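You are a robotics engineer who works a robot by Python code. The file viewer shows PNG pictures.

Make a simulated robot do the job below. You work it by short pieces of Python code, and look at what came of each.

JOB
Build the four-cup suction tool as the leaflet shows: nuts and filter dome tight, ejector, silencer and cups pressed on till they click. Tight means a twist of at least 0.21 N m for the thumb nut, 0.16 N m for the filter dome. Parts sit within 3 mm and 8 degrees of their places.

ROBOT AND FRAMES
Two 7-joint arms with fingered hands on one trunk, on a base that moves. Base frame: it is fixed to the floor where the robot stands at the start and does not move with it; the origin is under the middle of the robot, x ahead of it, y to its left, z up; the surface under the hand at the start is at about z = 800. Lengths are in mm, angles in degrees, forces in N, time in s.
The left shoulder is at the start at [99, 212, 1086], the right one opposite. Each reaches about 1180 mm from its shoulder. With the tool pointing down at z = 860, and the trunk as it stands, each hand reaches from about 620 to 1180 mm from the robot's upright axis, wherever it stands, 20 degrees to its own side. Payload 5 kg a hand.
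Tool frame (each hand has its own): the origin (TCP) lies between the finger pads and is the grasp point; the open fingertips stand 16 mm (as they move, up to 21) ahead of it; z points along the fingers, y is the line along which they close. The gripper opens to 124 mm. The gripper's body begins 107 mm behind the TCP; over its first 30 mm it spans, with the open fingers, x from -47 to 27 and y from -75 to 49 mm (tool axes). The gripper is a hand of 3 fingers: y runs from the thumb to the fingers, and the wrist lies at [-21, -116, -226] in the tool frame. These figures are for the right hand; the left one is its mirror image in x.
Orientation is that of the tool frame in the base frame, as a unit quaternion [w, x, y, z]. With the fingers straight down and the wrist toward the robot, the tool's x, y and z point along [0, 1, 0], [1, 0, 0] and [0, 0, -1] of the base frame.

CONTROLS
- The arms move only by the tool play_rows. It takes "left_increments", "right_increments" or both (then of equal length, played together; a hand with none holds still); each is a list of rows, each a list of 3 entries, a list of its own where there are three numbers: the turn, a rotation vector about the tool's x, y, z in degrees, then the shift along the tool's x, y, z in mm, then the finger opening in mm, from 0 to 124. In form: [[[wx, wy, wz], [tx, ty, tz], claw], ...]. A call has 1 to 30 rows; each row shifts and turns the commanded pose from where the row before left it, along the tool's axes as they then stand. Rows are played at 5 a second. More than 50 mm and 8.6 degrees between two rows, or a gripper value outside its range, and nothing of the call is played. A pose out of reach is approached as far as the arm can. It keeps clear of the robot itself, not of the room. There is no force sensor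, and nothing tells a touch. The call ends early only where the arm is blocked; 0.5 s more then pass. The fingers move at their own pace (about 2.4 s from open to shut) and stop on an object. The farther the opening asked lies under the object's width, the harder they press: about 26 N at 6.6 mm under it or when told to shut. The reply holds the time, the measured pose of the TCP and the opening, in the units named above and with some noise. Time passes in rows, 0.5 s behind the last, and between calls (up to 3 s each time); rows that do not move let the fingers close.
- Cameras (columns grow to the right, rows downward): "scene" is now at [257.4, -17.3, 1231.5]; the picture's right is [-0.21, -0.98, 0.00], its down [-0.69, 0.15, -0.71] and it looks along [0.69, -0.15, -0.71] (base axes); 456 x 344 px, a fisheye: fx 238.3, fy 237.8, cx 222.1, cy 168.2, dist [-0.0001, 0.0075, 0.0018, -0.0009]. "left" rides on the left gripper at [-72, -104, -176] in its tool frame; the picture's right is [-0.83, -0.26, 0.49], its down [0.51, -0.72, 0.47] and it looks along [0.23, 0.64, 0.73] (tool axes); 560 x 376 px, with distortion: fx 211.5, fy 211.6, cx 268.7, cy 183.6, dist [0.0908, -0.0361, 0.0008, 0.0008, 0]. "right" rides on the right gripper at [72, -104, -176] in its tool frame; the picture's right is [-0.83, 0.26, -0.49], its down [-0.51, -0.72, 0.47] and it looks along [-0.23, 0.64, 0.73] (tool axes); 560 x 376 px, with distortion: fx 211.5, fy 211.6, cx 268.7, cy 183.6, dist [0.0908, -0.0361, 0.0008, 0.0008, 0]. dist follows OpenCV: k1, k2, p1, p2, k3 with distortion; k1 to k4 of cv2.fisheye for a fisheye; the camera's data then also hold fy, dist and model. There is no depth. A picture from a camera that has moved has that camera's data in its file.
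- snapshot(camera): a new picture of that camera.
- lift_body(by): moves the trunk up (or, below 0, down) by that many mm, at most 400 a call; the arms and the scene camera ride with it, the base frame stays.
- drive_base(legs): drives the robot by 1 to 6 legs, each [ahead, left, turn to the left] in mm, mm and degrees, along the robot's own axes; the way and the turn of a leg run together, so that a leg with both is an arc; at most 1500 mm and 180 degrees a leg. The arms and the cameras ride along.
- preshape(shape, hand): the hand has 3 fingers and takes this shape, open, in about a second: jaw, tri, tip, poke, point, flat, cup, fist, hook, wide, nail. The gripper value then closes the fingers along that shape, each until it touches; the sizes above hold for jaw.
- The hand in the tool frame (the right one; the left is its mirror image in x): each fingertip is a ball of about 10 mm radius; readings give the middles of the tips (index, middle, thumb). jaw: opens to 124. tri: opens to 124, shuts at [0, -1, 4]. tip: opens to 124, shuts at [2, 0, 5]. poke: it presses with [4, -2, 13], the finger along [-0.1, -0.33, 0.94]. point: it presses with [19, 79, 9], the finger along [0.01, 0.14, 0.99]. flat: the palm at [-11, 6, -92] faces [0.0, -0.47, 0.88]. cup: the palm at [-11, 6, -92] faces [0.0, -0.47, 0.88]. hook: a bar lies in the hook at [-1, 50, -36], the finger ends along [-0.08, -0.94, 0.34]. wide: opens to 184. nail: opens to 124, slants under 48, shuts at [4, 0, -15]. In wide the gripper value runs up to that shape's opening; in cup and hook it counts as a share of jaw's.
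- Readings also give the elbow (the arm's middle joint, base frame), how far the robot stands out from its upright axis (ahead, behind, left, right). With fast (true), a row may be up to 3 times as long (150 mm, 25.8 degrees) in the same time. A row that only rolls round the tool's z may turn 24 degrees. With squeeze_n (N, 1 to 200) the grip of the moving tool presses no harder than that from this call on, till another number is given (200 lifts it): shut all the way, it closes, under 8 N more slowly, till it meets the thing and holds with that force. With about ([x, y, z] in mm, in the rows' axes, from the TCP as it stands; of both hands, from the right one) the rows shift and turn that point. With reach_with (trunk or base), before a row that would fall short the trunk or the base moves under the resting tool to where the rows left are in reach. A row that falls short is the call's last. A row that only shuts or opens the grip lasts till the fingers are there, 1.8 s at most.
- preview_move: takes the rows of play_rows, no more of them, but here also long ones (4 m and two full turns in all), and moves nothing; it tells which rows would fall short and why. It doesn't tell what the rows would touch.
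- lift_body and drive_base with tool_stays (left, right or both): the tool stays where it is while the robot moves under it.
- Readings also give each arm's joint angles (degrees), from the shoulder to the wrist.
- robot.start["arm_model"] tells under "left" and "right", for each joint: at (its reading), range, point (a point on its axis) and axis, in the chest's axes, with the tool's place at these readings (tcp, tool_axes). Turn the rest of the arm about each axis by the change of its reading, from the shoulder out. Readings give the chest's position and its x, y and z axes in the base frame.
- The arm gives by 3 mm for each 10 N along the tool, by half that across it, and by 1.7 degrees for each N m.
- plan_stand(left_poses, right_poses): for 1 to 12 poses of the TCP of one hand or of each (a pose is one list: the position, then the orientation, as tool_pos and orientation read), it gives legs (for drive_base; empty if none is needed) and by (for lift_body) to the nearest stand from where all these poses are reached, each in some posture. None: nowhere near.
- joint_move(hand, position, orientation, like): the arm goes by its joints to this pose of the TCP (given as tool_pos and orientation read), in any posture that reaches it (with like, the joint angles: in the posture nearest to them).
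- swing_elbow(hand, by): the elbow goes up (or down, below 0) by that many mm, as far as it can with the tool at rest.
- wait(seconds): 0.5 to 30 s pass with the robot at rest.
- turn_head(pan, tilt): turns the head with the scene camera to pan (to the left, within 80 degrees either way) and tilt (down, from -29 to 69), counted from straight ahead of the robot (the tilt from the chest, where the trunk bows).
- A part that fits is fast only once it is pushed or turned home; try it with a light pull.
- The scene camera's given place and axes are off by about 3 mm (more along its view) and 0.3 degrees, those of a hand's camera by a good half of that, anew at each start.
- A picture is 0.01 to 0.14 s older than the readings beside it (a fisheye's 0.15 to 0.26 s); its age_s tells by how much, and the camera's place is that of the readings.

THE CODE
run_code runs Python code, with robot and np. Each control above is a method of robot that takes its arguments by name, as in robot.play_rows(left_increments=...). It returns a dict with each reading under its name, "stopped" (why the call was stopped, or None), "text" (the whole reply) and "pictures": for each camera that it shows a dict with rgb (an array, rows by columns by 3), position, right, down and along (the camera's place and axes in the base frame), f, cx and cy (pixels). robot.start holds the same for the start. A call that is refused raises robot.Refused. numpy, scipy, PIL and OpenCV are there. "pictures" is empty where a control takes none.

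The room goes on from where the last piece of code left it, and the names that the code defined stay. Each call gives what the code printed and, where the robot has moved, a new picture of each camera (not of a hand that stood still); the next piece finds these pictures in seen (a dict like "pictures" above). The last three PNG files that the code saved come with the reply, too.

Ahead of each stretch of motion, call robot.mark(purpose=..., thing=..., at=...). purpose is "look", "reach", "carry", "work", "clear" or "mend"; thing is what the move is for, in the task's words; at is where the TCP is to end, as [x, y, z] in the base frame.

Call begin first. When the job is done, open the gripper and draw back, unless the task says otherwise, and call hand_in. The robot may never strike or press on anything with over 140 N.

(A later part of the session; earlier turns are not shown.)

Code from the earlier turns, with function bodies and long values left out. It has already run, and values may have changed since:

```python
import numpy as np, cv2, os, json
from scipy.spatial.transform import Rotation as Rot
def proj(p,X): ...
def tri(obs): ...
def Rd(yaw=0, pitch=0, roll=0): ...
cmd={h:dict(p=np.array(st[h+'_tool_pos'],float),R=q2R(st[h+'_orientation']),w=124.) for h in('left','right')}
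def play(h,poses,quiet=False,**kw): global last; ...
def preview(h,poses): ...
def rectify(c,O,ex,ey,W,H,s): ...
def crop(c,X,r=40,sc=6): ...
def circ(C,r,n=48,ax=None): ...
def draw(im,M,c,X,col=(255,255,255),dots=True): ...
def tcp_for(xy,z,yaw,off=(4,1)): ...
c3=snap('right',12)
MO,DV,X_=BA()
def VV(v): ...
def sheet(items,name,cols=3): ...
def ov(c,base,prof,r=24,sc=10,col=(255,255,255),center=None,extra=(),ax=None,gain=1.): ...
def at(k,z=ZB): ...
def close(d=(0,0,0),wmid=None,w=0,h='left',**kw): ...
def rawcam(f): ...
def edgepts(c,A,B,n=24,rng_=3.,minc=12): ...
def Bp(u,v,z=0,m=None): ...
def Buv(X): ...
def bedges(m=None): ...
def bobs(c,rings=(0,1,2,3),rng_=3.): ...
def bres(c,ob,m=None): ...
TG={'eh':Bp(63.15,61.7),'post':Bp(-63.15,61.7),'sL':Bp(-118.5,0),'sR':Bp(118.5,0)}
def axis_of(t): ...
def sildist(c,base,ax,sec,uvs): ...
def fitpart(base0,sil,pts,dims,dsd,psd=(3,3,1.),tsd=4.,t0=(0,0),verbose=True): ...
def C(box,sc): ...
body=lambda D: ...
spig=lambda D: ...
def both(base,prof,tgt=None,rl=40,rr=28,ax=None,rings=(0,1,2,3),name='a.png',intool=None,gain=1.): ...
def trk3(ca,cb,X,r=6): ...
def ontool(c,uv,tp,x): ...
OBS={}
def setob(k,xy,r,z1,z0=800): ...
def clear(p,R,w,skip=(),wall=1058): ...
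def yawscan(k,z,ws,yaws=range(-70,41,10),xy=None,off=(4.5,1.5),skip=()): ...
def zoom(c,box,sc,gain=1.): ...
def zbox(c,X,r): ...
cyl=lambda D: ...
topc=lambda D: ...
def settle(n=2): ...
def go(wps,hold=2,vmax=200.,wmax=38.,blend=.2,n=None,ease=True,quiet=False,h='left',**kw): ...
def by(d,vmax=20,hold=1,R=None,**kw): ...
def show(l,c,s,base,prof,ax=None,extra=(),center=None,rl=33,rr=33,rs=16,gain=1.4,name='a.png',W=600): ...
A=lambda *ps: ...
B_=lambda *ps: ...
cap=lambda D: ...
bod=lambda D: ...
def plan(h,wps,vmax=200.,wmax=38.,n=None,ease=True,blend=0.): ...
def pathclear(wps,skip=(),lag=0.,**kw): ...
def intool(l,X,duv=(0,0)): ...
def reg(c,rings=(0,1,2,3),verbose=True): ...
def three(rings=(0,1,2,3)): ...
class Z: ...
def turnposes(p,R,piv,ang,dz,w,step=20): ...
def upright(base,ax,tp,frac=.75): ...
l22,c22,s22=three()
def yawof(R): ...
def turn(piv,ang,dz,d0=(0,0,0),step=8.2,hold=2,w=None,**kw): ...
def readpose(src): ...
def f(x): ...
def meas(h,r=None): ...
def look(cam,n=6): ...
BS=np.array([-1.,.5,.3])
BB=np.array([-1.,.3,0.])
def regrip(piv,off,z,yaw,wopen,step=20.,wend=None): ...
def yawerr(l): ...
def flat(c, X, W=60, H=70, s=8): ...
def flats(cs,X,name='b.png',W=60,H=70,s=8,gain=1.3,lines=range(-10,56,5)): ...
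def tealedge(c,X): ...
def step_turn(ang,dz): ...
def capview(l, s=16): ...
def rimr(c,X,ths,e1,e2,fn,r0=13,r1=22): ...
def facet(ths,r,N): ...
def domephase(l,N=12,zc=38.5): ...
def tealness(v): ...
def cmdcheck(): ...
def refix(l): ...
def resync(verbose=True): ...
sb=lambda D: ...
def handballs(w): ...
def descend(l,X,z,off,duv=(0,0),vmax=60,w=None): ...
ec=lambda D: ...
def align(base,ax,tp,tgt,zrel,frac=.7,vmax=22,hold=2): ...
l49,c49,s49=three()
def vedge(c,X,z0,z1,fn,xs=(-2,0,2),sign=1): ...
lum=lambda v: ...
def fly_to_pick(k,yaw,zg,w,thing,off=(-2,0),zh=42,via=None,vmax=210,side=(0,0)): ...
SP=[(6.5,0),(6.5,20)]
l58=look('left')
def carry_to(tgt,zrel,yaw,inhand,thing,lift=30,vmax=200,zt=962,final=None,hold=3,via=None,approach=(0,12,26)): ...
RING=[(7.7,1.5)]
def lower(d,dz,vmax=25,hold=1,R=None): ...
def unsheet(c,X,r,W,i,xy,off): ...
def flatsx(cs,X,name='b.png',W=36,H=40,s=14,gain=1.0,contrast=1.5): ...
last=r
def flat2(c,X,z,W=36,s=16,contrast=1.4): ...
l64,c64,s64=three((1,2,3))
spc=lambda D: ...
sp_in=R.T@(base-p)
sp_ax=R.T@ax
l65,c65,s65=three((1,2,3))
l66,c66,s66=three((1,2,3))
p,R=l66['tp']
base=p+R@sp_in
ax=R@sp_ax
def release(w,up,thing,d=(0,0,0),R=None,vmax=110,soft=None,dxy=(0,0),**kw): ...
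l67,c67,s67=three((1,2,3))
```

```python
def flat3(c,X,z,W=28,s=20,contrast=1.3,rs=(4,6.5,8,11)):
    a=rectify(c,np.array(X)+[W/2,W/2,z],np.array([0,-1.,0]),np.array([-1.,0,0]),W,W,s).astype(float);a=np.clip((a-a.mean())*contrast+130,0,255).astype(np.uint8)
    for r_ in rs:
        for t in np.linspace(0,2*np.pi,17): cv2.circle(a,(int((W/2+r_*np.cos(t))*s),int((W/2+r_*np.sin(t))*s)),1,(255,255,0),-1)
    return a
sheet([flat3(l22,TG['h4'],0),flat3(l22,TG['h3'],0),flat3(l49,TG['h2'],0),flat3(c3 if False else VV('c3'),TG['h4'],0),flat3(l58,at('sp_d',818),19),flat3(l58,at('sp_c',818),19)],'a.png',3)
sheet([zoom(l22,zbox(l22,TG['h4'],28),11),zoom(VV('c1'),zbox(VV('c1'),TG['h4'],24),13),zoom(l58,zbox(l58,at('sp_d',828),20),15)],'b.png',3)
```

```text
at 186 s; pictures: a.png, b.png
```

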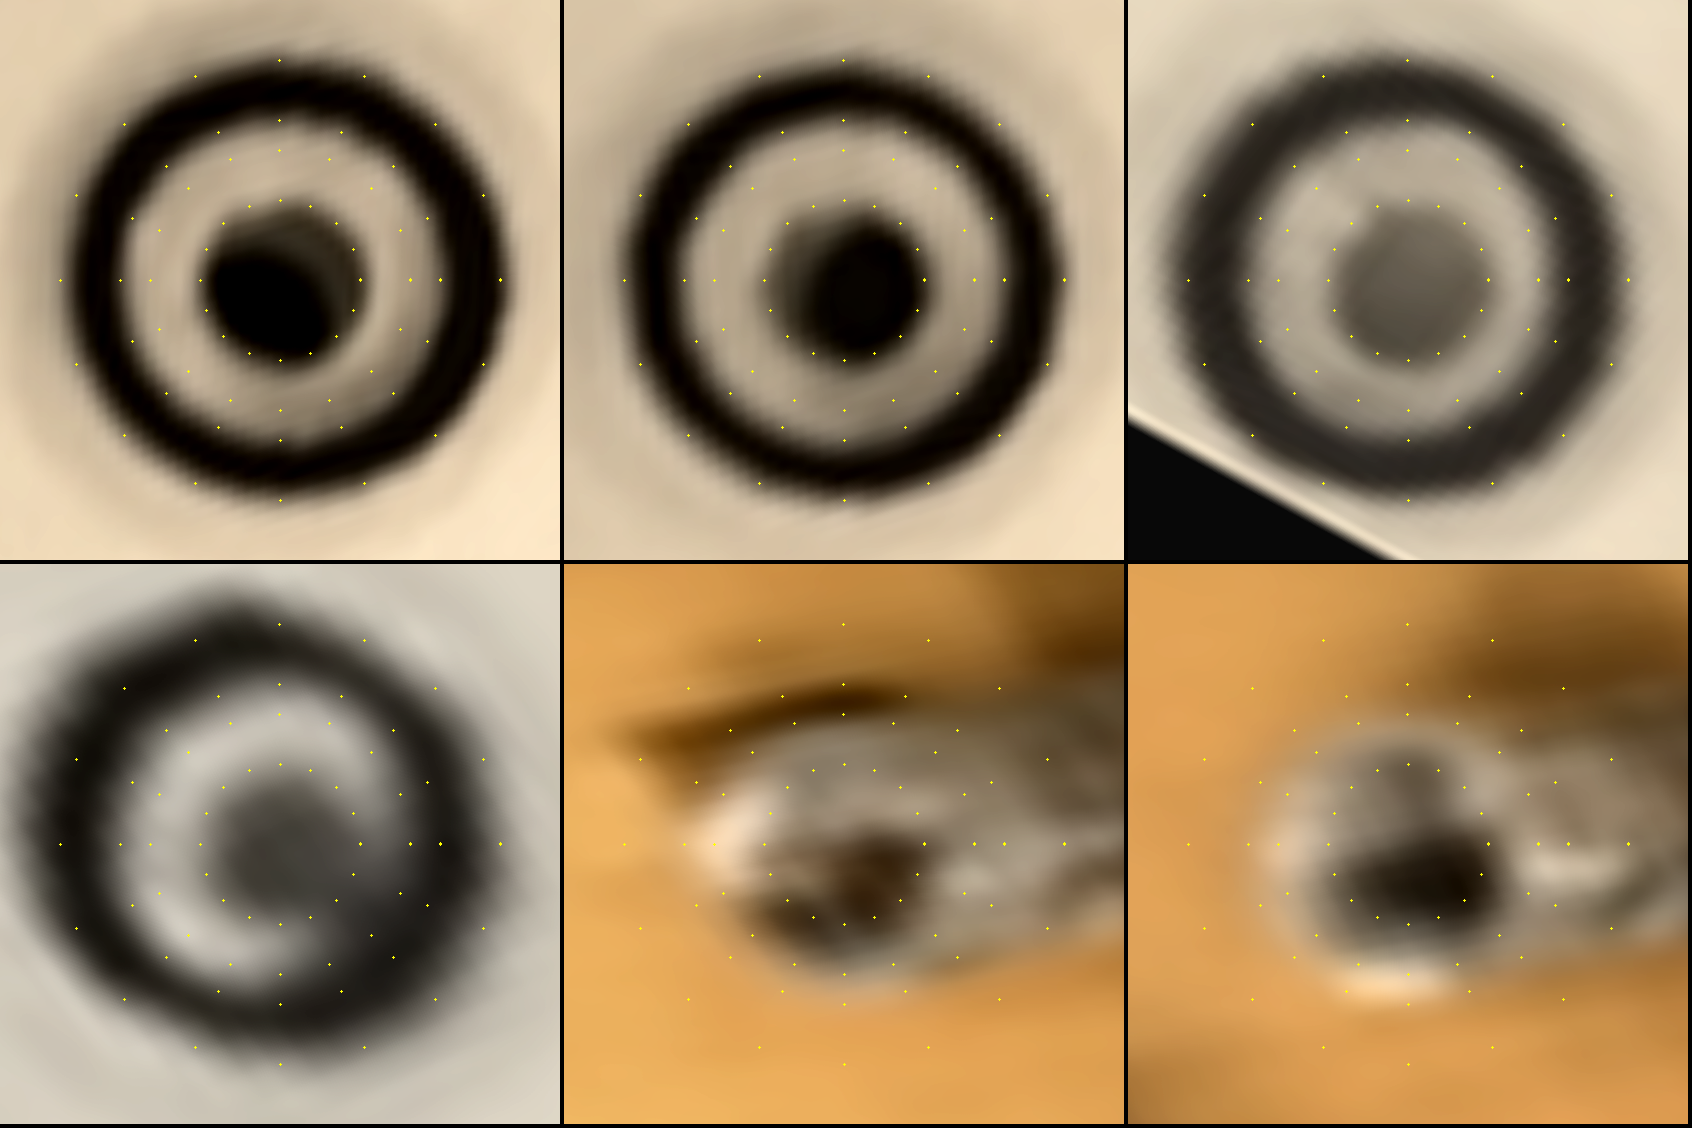

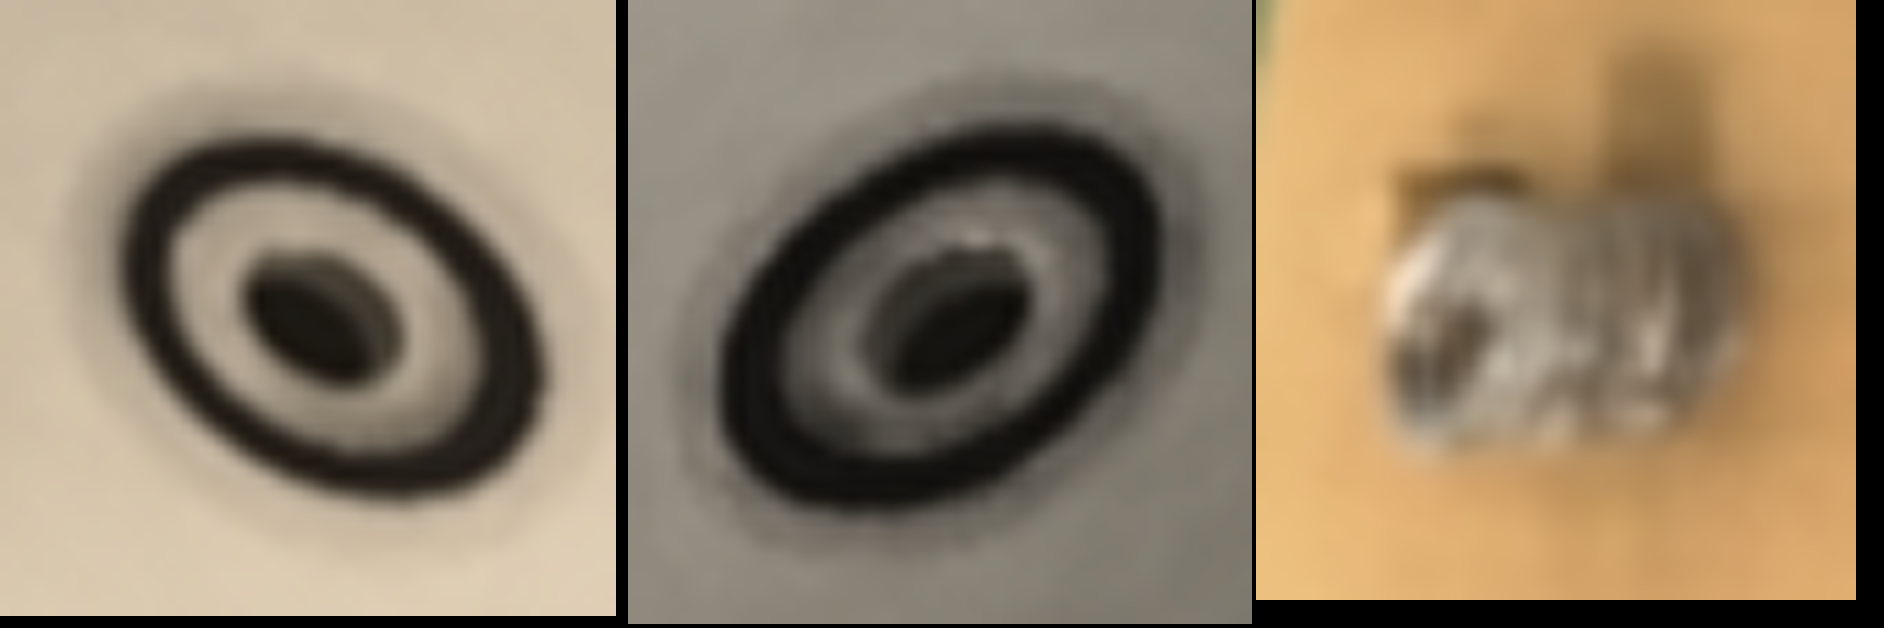

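```python
import inspect
l,c,s=three((1,2,3))
show(l,c,s,TG['h1'],[(7.2,0),(7.2,20)],center=TG['h1']+[0,0,10],rl=24,rr=24,rs=14)
from PIL import Image
Image.fromarray(l['rgb'].astype(np.uint8)).resize((1120,752),Image.LANCZOS).save('b.png')
Image.fromarray(c['rgb'].astype(np.uint8)).resize((1120,752),Image.LANCZOS).save('c.png')
print(list(OBS.keys()))
```

```text
tcp [710.88, -318.98, 927.3] tcp-cmd [-0.2  0.7 -0.2]
['orL', 'orR', 'blL', 'blR', 'nutL', 'nutR', 'spc1', 'spc2', 'pl1', 'pl2', 'pl3', 'pl4', 'sp_a', 'sp_c', 'sp_d', 'pg_a', 'pg_b', 'pg_c', 'pg_d', 'pg_nL', 'pg_nR', 'pg_sil', 'ejB', 'sL', 'sR', 'domeB']
at 186 s; pictures: a.png, b.png, c.png
```

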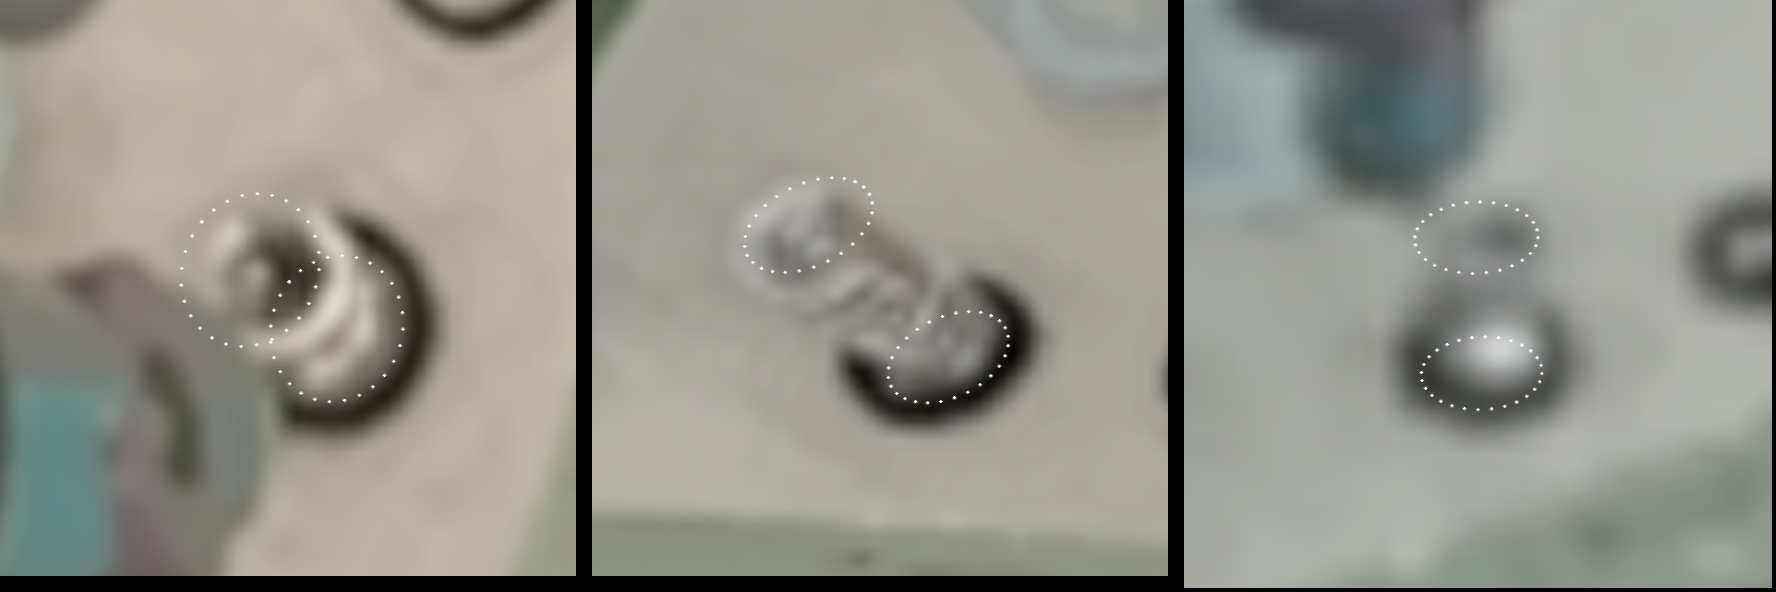

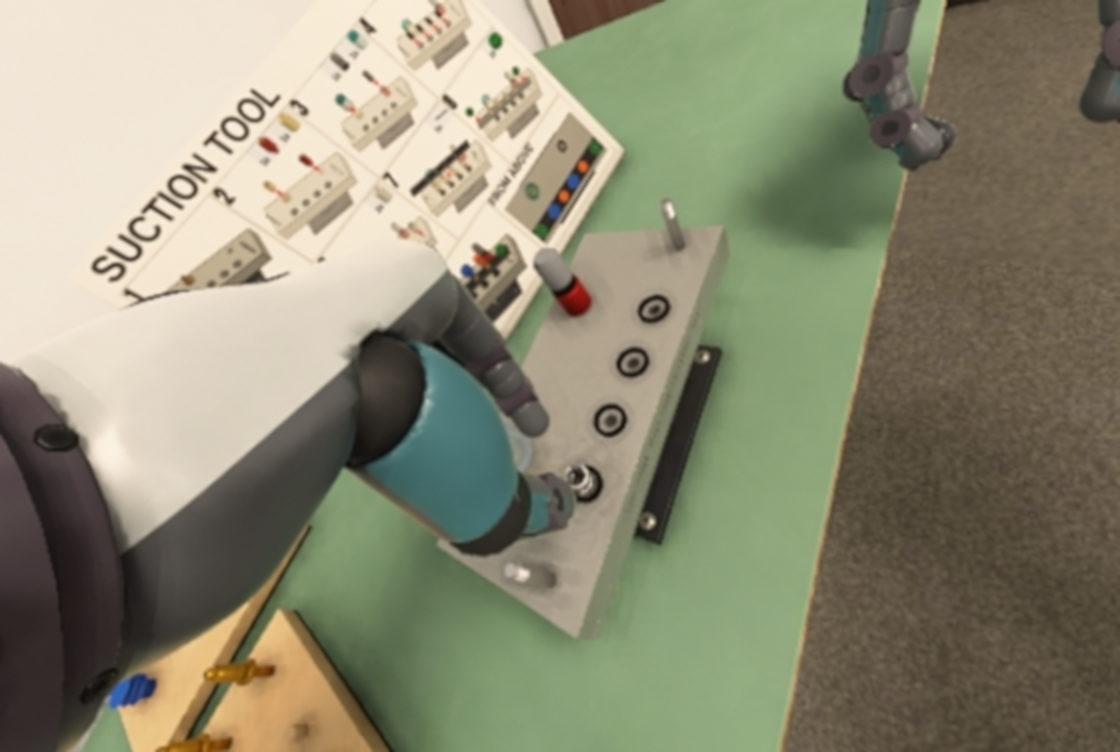

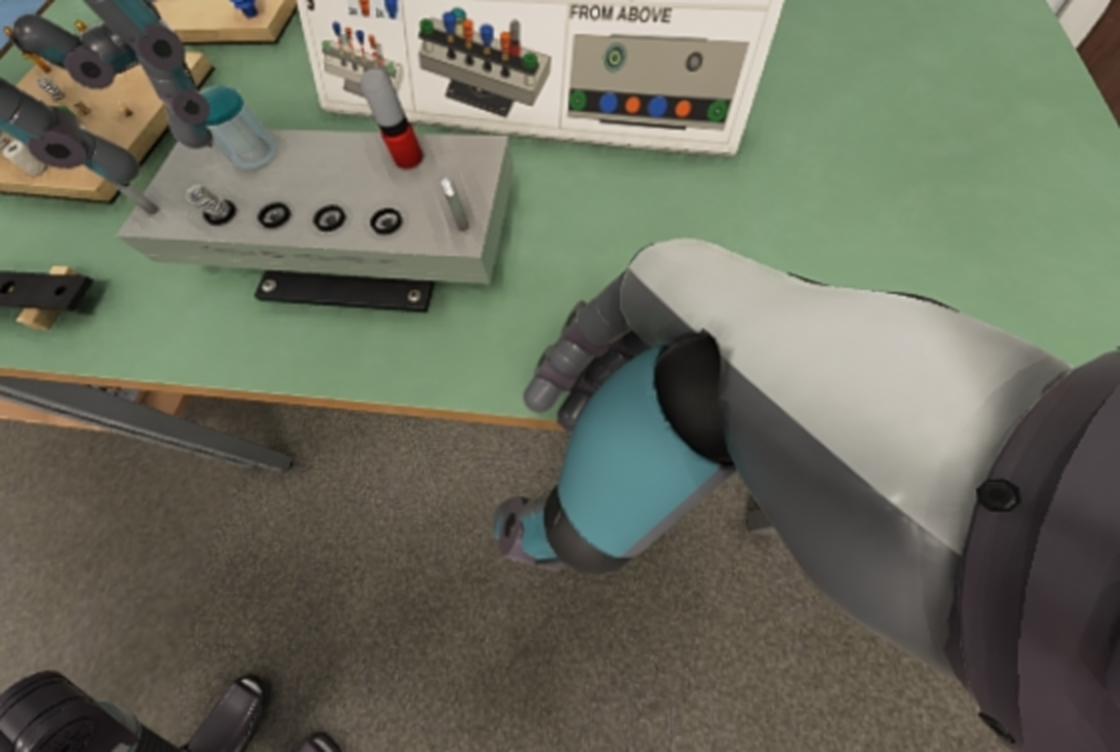

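```python
l=reg(look('left',24),(1,2,3));c=reg(look('right',24),(1,2,3))
def sharp(c,amt=1.2,sig=1.0):
    d=dict(c);a=c['rgb'].astype(np.float32);d['rgb']=np.clip(a+amt*(a-cv2.GaussianBlur(a,(0,0),sig)),0,255).astype(np.uint8);return d
def crop2(c,X,r,sc):
    im,M=crop(c,X,r,sc);return im
X=TG['h1']+[0,0,8]
ims=[crop2(sharp(l),X,16,24),crop2(sharp(c),X,18,21)]
sheet(ims,'a.png',2)
print(l['position']-TG['h1'],c['position']-TG['h1'],s['position']-TG['h1'])
for cc in (l,c):
    for d in np.eye(3): print(np.round(proj(cc,TG['h1']+d)-proj(cc,TG['h1']),2).tolist(),end=' ')
    print()
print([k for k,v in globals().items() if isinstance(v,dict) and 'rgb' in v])
```

```text
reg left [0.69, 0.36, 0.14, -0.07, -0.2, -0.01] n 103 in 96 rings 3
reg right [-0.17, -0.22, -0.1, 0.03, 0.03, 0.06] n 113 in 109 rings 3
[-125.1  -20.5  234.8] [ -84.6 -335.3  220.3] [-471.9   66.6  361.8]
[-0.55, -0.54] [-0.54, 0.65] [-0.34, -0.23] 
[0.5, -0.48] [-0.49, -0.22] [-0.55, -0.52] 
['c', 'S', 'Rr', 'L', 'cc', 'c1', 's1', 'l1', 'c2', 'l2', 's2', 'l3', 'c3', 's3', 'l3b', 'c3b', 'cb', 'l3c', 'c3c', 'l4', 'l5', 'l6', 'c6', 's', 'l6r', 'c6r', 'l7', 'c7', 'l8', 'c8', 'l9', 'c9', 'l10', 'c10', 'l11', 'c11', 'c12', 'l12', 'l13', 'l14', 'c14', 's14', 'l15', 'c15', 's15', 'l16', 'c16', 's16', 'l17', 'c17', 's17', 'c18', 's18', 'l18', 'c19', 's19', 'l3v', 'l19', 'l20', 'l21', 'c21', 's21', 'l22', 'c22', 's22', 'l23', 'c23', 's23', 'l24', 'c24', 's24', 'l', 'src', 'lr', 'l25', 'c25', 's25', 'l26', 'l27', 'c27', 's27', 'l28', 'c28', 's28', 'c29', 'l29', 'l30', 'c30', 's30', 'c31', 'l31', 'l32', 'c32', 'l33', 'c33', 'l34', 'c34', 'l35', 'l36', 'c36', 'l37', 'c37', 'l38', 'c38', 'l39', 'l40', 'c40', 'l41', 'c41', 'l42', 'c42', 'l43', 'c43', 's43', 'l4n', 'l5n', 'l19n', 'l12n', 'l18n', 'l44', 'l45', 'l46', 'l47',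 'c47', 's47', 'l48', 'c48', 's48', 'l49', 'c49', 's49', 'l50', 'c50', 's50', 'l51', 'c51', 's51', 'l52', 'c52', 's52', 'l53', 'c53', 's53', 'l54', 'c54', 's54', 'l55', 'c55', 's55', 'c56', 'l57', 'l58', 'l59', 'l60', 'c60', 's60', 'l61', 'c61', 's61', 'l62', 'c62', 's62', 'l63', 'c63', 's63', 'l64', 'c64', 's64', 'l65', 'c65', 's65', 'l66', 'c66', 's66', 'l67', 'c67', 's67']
at 186 s; pictures: a.png
```

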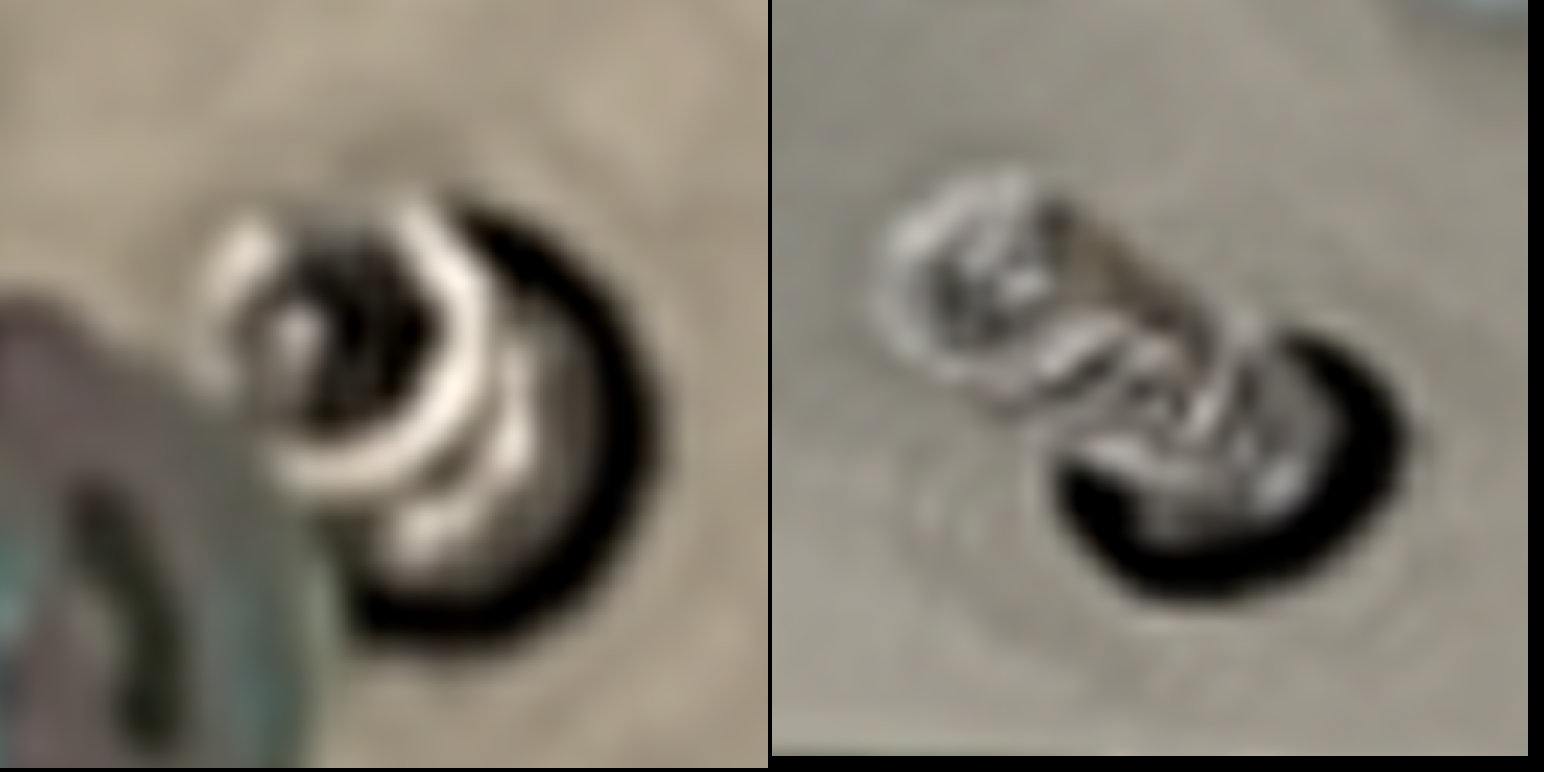

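```python
ims=[]
for nm in ['l57','l58','l59']:
    cc=globals()[nm];print(nm,cc['position'])
    for k in ['sp_a','sp_b','sp_c','sp_d']:
        X=np.r_[X_[k][:2],828.]
        try:
            ims.append(ov(sharp(cc,.8),np.r_[X[:2],818.],[(7,0),(7,20)],r=18,sc=12))
        except Exception as e: print(e)
sheet(ims,'a.png',4)
ims=[]
for nm in ['l60','l61','l62','l63','l64','l65','l66','l67']:
    cc=globals()[nm];print(nm,cc['tp'][0] if 'tp' in cc else None)
    ims.append(ov(sharp(cc,.8),TG['h1'],[(8,0)],r=24,sc=9,center=TG['h1']+[0,0,12]))
sheet(ims,'b.png',4)
ims=[]
for nm in ['c60','c61','c62','c63','c64','c65','c66','c67']:
    cc=globals()[nm]
    ims.append(ov(sharp(cc,.8),TG['h1'],[(8,0)],r=24,sc=9,center=TG['h1']+[0,0,12],gain=1.3))
sheet(ims,'c.png',4)
```

```text
l57 [ 719.4 -136.1 1054.2]
l58 [ 721.5 -141.2 1015.3]
l59 [ 720.3 -141.8 1013.9]
l60 [ 709.6 -319.5  898.8]
l61 [ 709.5 -319.4  890.1]
l62 [ 711.4 -318.5  925.2]
l63 [ 711.6 -318.4  925.7]
l64 [ 708.  -322.3  891.2]
l65 [ 710.5 -319.7  891.9]
l66 [ 710.1 -319.9  889.2]
l67 [ 710.9 -319.   927.3]
at 186 s; pictures: a.png, b.png, c.png
```

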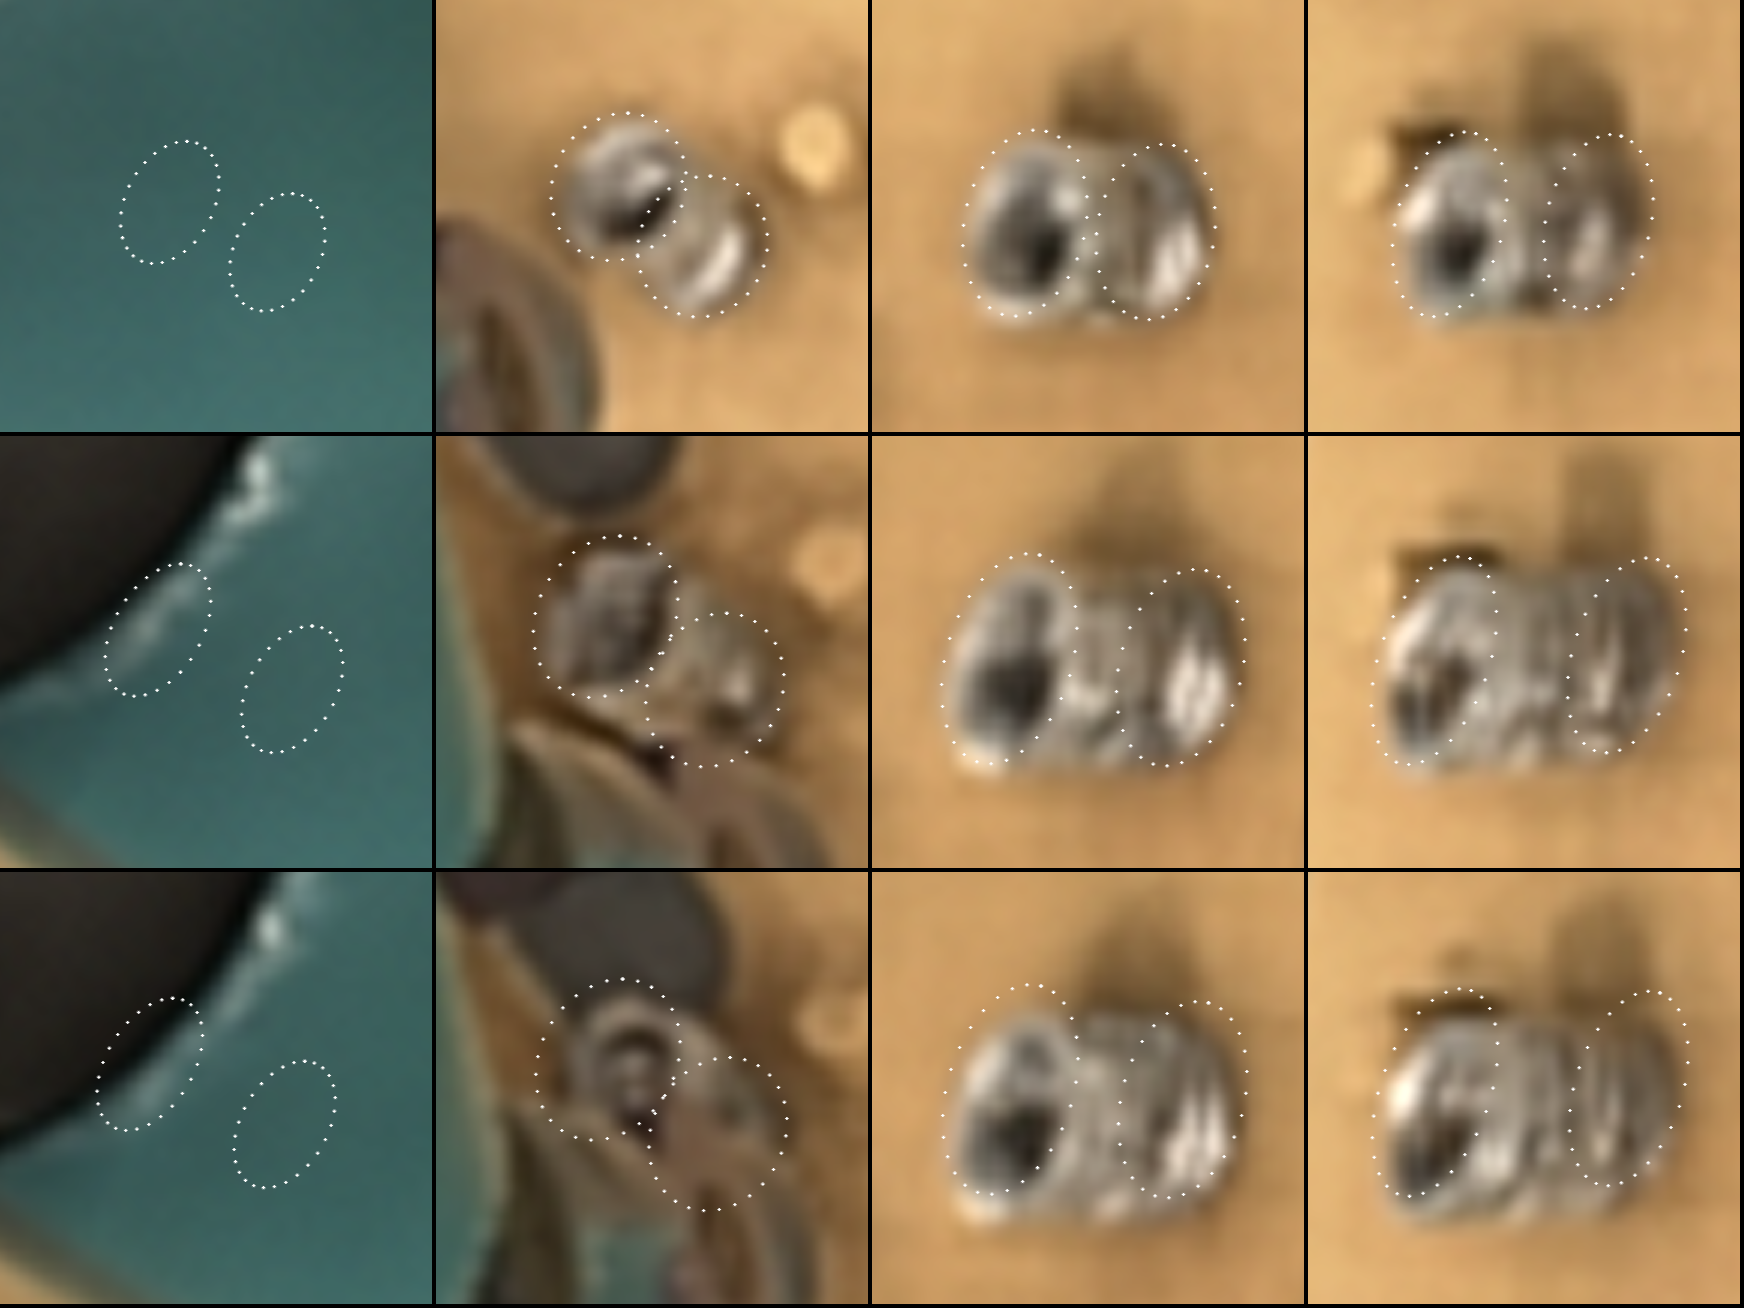

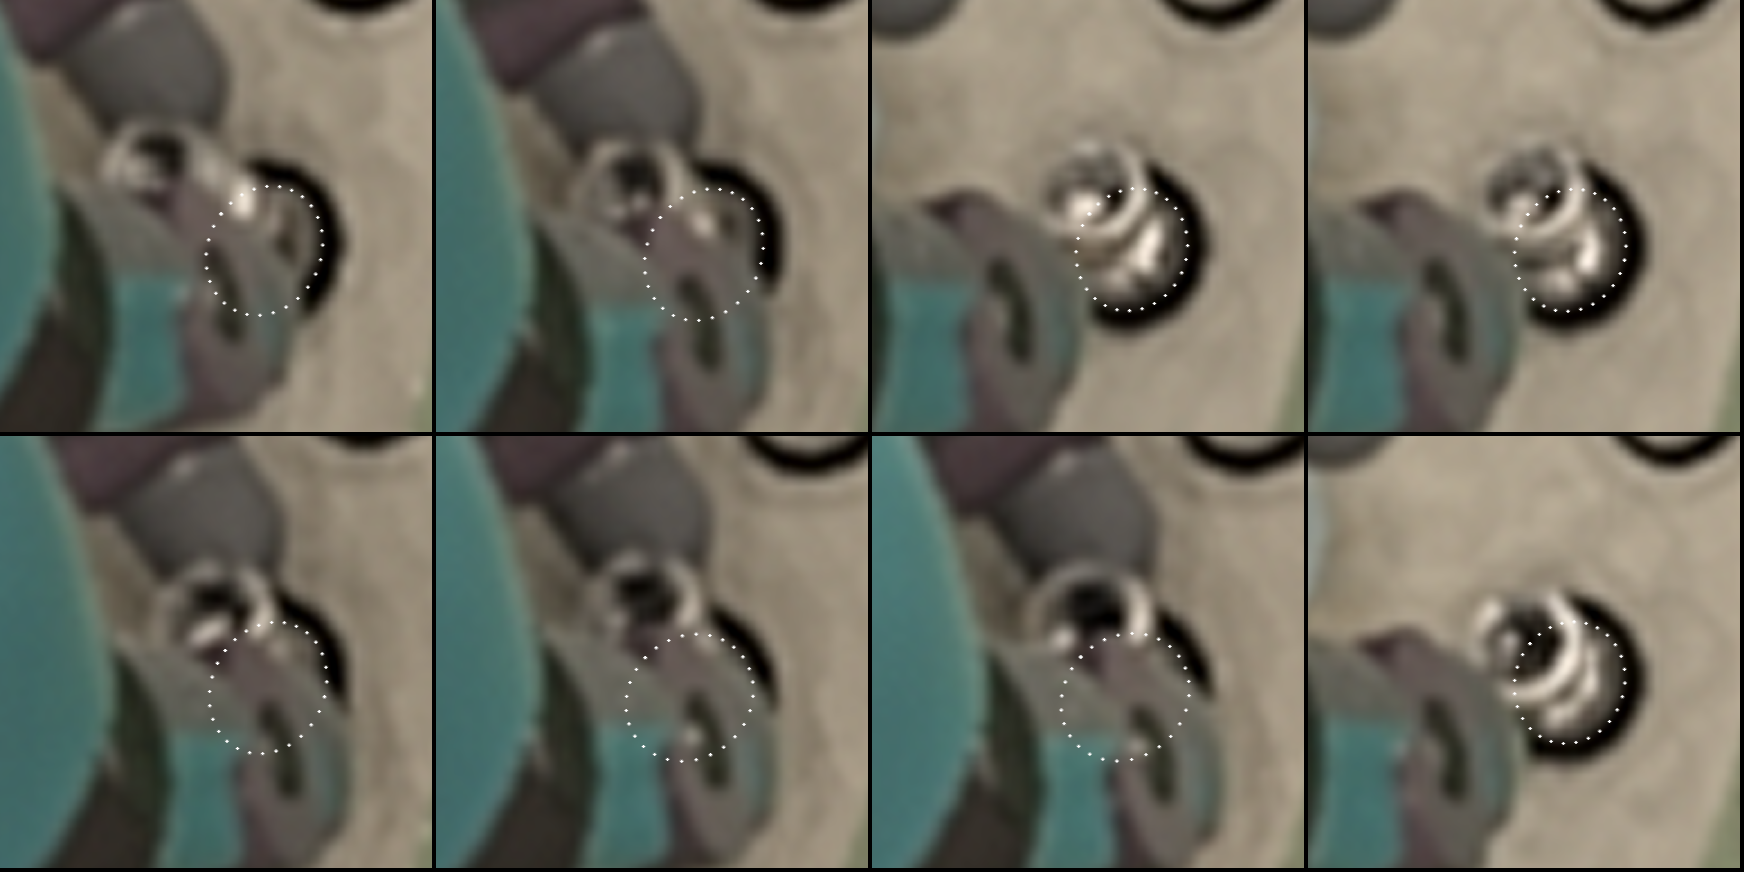

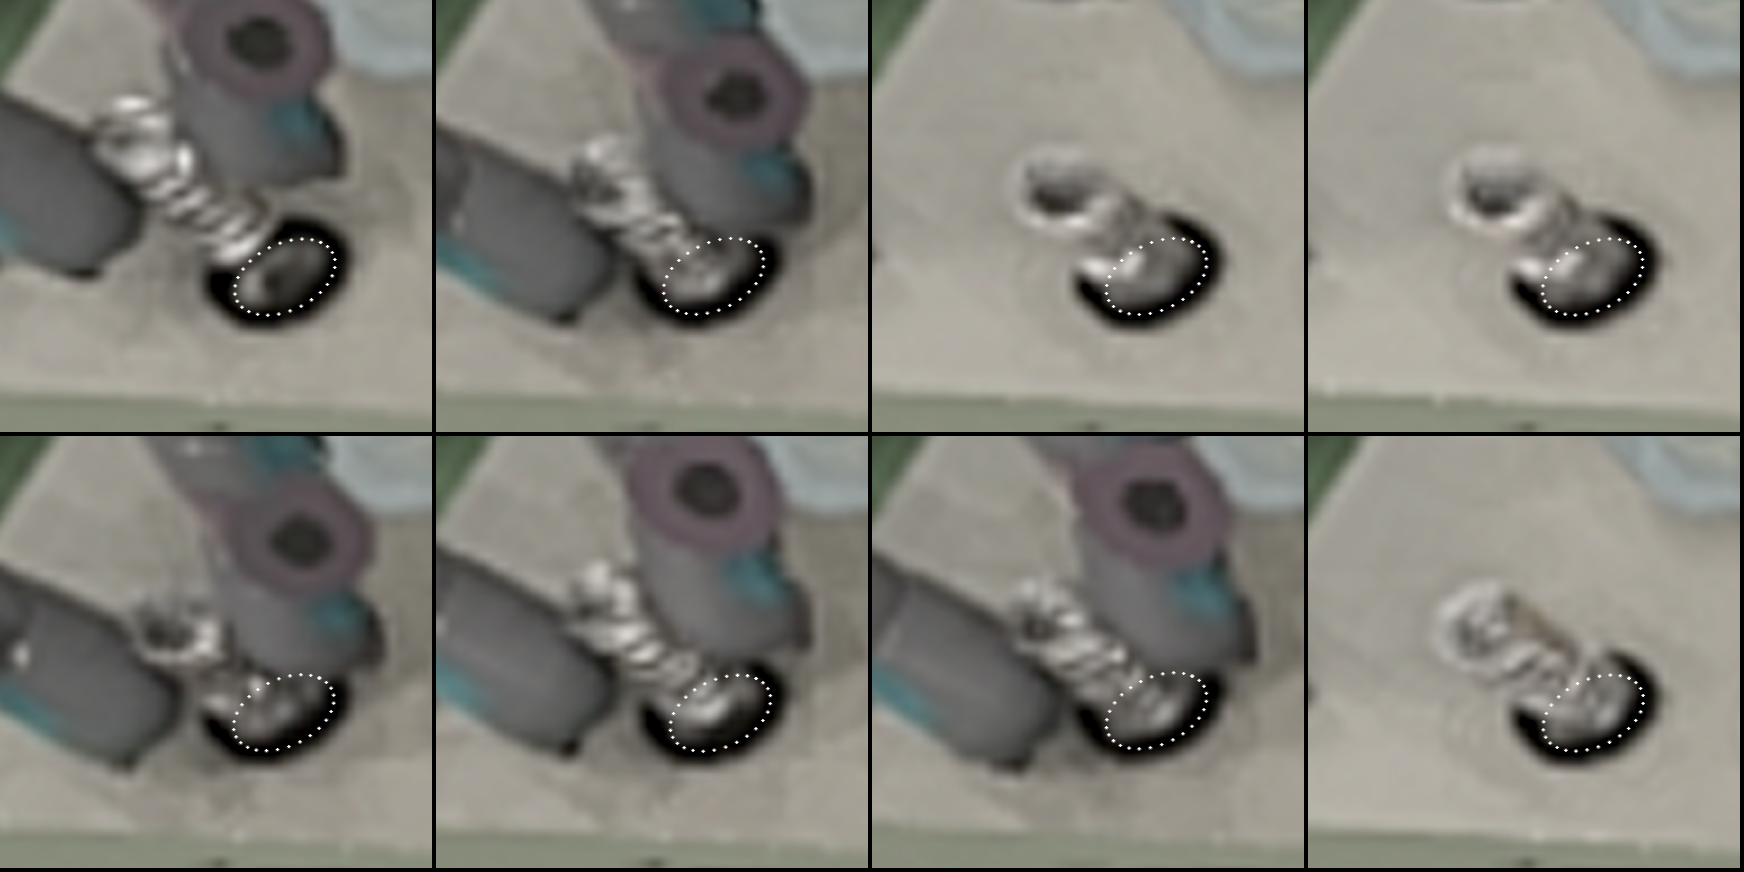

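```python
print(last['left_fingertips'],last['left_width'])
print(BS,BB)
for nm in ['l60','l61','l64','l65','l66','l67']:
    cc=globals()[nm];print(nm,np.round(cc['tp'][0]-TG['h1'],2).tolist(),np.round(cc['src']['reads'][2]-TG['h1'],2).tolist(),np.round(np.degrees(Rot.from_matrix(cc['tp'][1]@Rd(yawof(cc['tp'][1])).T).as_rotvec()),1),round(yawof(cc['tp'][1]),1))
```

```text
[[-1.8, 23.1, 5.4], [13.6, -5.5, -56.9], [-0.2, -22.3, 4.1]] 23.5
[-1.   0.5  0.3] [-1.   0.3  0. ]
l60 [0.62, 1.48, 30.25] [1.7, 1.02, 28.99] [-0.2  0.1  0. ] -28.3
l61 [0.49, 1.59, 21.54] [2.1, 1.62, 18.39] [-0.2  0.1 -0. ] -28.3
l64 [-0.95, -1.28, 22.64] [-0.98, -1.84, 23.55] [-0.1  0.1  0. ] -28.2
l65 [1.5, 1.31, 23.34] [1.75, 1.14, 23.59] [-11.6   4.6  -0.2] -28.1
l66 [1.18, 1.11, 20.66] [1.95, 1.34, 18.99] [-11.7   4.6  -0.2] -28.0
l67 [1.92, 2.03, 58.78] [2.06, 1.33, 58.94] [-0.1  0.  -0. ] -24.1
at 186 s; pictures: none, as the robot has not moved
```

```python
X=TG['h1']+[0,0,8]
iml,Ml=crop(l,X,16,24);imc,Mc=crop(c,X,18,21)
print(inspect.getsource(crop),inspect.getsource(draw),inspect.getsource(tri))
def ovs(cs,base,ax,rs=(16,18),scs=(24,21),R_=7,Hh=20,name='a.png',ctr=None):
    ims=[]
    for cc,r_,sc in zip(cs,rs,scs):
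        im,M=crop(sharp(cc,.8),X if ctr is None else ctr,r_,sc);im=im.copy()
        for z in(0,Hh): draw(im,M,cc,circ(base+ax*z,R_,36,ax),(255,255,0))
        ims.append(im)
    sheet(ims,name,len(ims))
ax=np.array([-5.6,-2.6,20.]);ax/=np.linalg.norm(ax)
ovs((l,c),TG['h1']+[1.5,.7,1.8],ax)
print([(y,clear(tcp_for(TG['h1'],890.5,y,(-1,0)),Rd(y),24)) for y in range(-80,-19,10)])
```

```text
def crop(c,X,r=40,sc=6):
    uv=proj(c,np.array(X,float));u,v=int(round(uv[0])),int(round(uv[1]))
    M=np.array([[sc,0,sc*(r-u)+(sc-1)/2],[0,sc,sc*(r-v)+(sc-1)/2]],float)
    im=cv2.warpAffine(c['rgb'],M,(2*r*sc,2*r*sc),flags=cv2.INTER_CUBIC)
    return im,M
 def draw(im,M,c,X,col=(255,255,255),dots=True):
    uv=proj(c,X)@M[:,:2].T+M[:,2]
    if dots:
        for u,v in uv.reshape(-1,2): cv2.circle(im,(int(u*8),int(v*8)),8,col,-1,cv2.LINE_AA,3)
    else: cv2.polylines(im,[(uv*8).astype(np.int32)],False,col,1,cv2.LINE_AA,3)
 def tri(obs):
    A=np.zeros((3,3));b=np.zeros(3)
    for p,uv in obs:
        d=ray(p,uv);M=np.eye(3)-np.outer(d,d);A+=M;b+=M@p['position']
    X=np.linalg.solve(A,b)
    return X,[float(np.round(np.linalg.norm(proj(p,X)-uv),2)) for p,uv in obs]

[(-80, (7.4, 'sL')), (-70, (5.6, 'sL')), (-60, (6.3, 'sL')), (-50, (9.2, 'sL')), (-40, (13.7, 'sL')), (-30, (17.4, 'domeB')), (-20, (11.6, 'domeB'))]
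at 186 s; pictures: a.png
```

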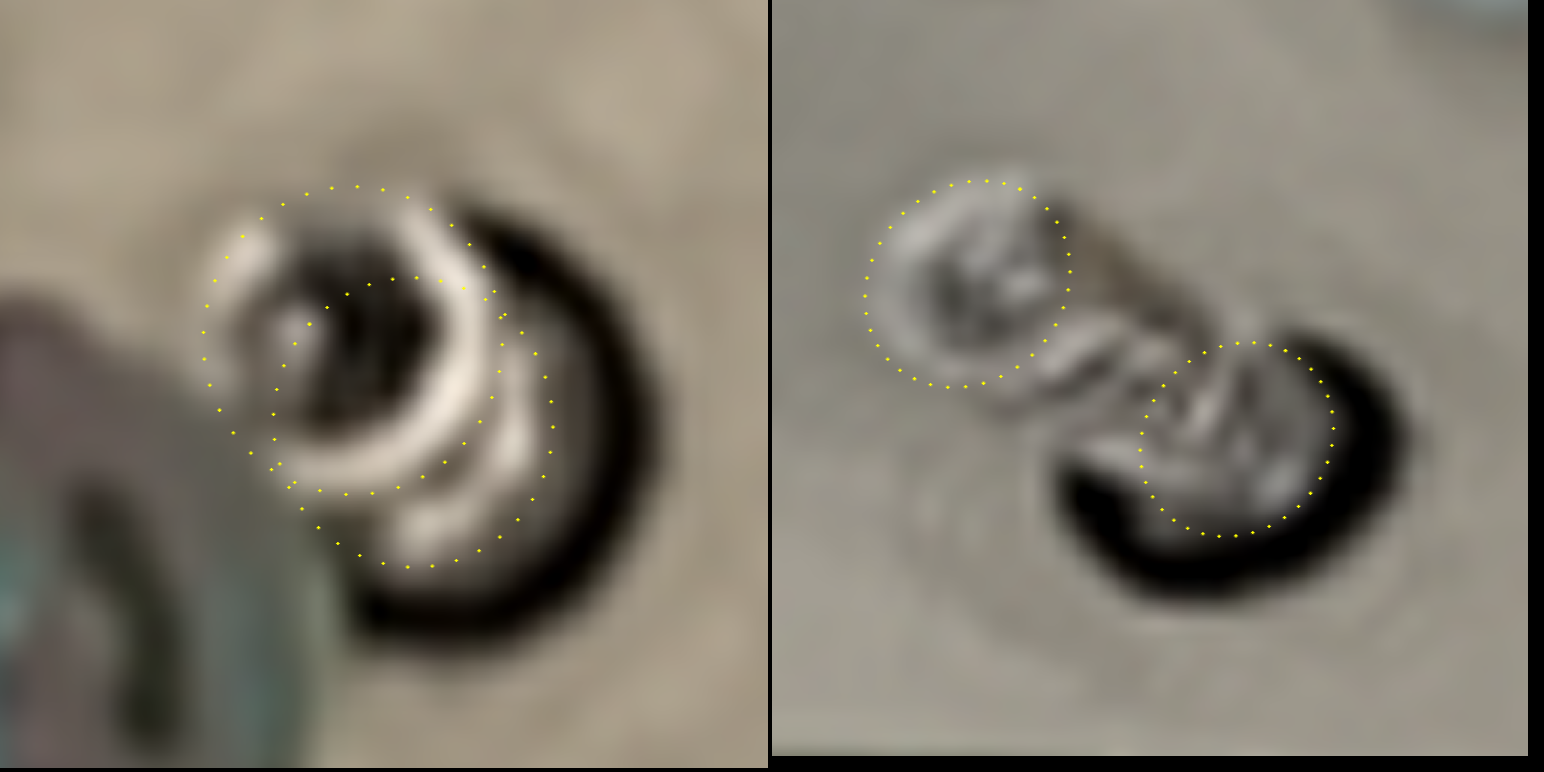

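```python
resync()
g=tcp_for(TG['h1']+[-2.6,-1.2,0],891.3,-45,(-1,.3))-np.array([-.3,.4,-.3])
robot.mark(purpose='mend',thing='spring in the left ring',at=g.round().tolist())
wps=[(g+[0,0,24],Rd(-40),26,60),(g,Rd(-45),26,50)]
print(pathclear(wps,blend=.08))
go(wps,blend=.08,hold=1)
l,c,s=three((1,2,3))
print(l['tp'][0]-TG['h1'])
X=TG['h1']+[0,0,12]
ovs((l,c),TG['h1']+[1.5,.7,1.8],ax,rs=(32,32),scs=(12,12))
```

```text
resync [0. 0. 0.] spread [[-0.8, 0.3, 0.1], [0.8, -0.7, -0.2], [0.0, 0.4, 0.1]] rot [-0.03, 0.25, -0.18]
(12.9, 'sL', [707.0, -322.0, 892.0])
t=187.6 rows 8 pos [ 706.7 -321.2  891.9] read-cmd [-0.5  0.5  0.3] rot [0.11, 0.04, -0.08] w 24.3 None J [143, 30, -105, 109, 77, -49, 41]
tcp [707.13, -320.89, 891.64] tcp-cmd [-0.   0.8  0. ]
[-1.8  0.1 23.1]
at 188 s; pictures: scene, left, a.png
```

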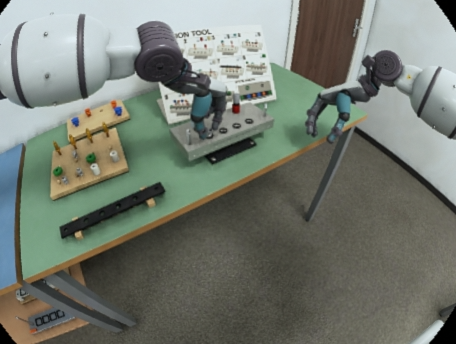

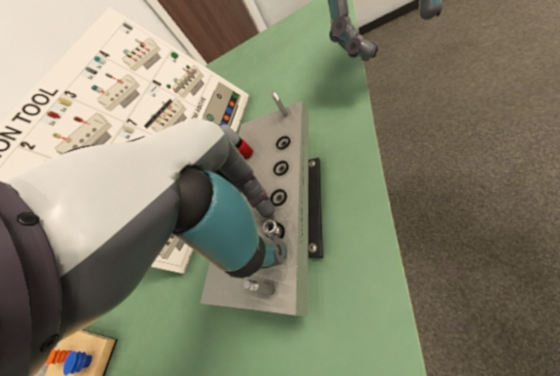

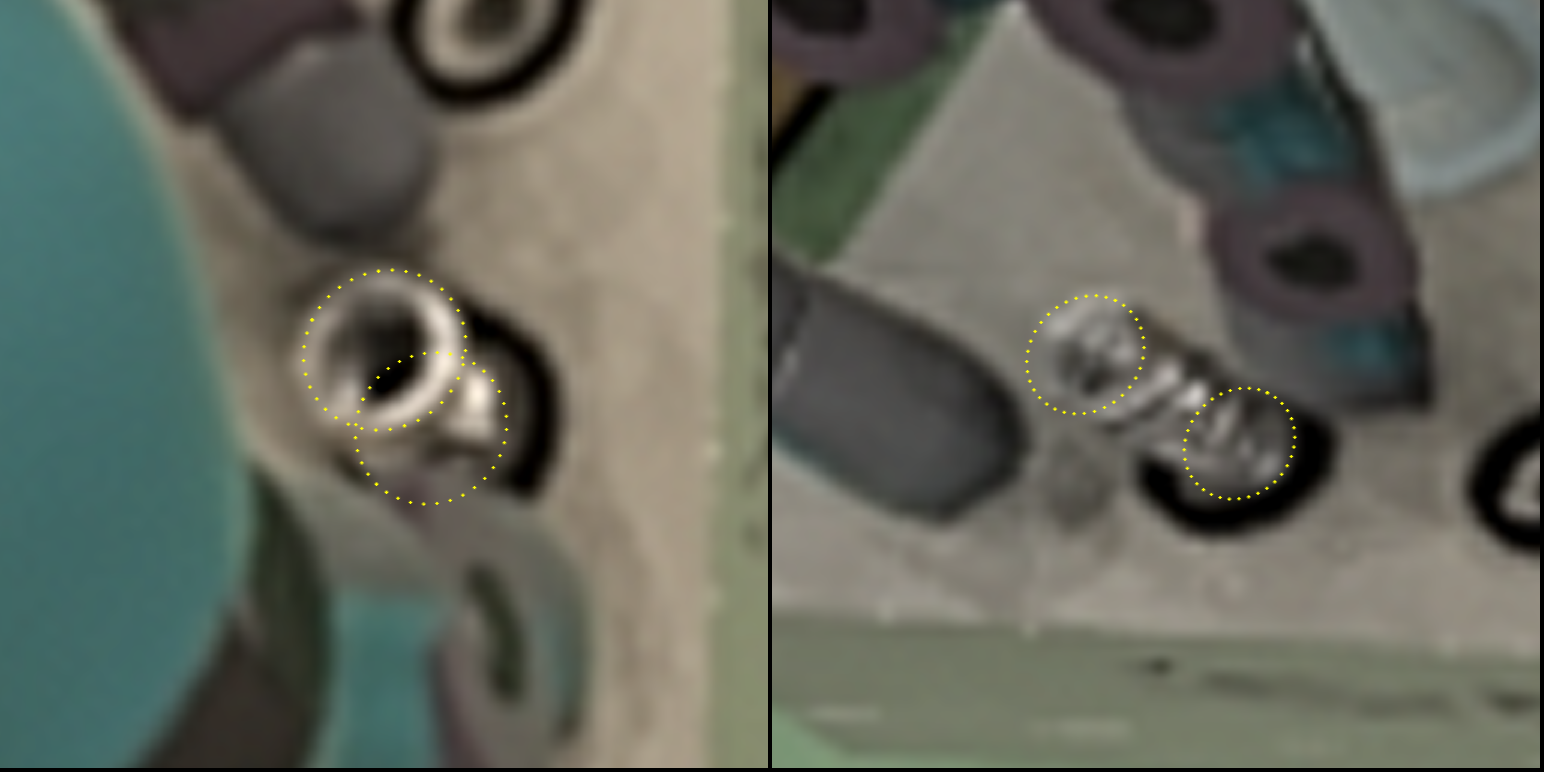

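```python
close(d=(0,-.3,-.3),wmid=19,squeeze_n=8)
l,c,s=three((1,2,3))
print(l['tp'][0]-TG['h1'])
ovs((l,c),TG['h1']+[1.5,.7,1.8],ax,rs=(24,24),scs=(16,16))
```

```text
t=189.5 closed pos [ 707.1 -321.2  892.5] bias [-0.1  0.8  1.2] w 9.3 tips [[-3.2, 13.1, 5.1], [12.7, -4.5, -62.0], [1.2, -16.9, 3.3]] None
tcp [707.23, -320.49, 892.24] tcp-cmd [0.1 1.5 0.9]
[-1.7  0.5 23.7]
at 190 s; pictures: scene, left, a.png
```

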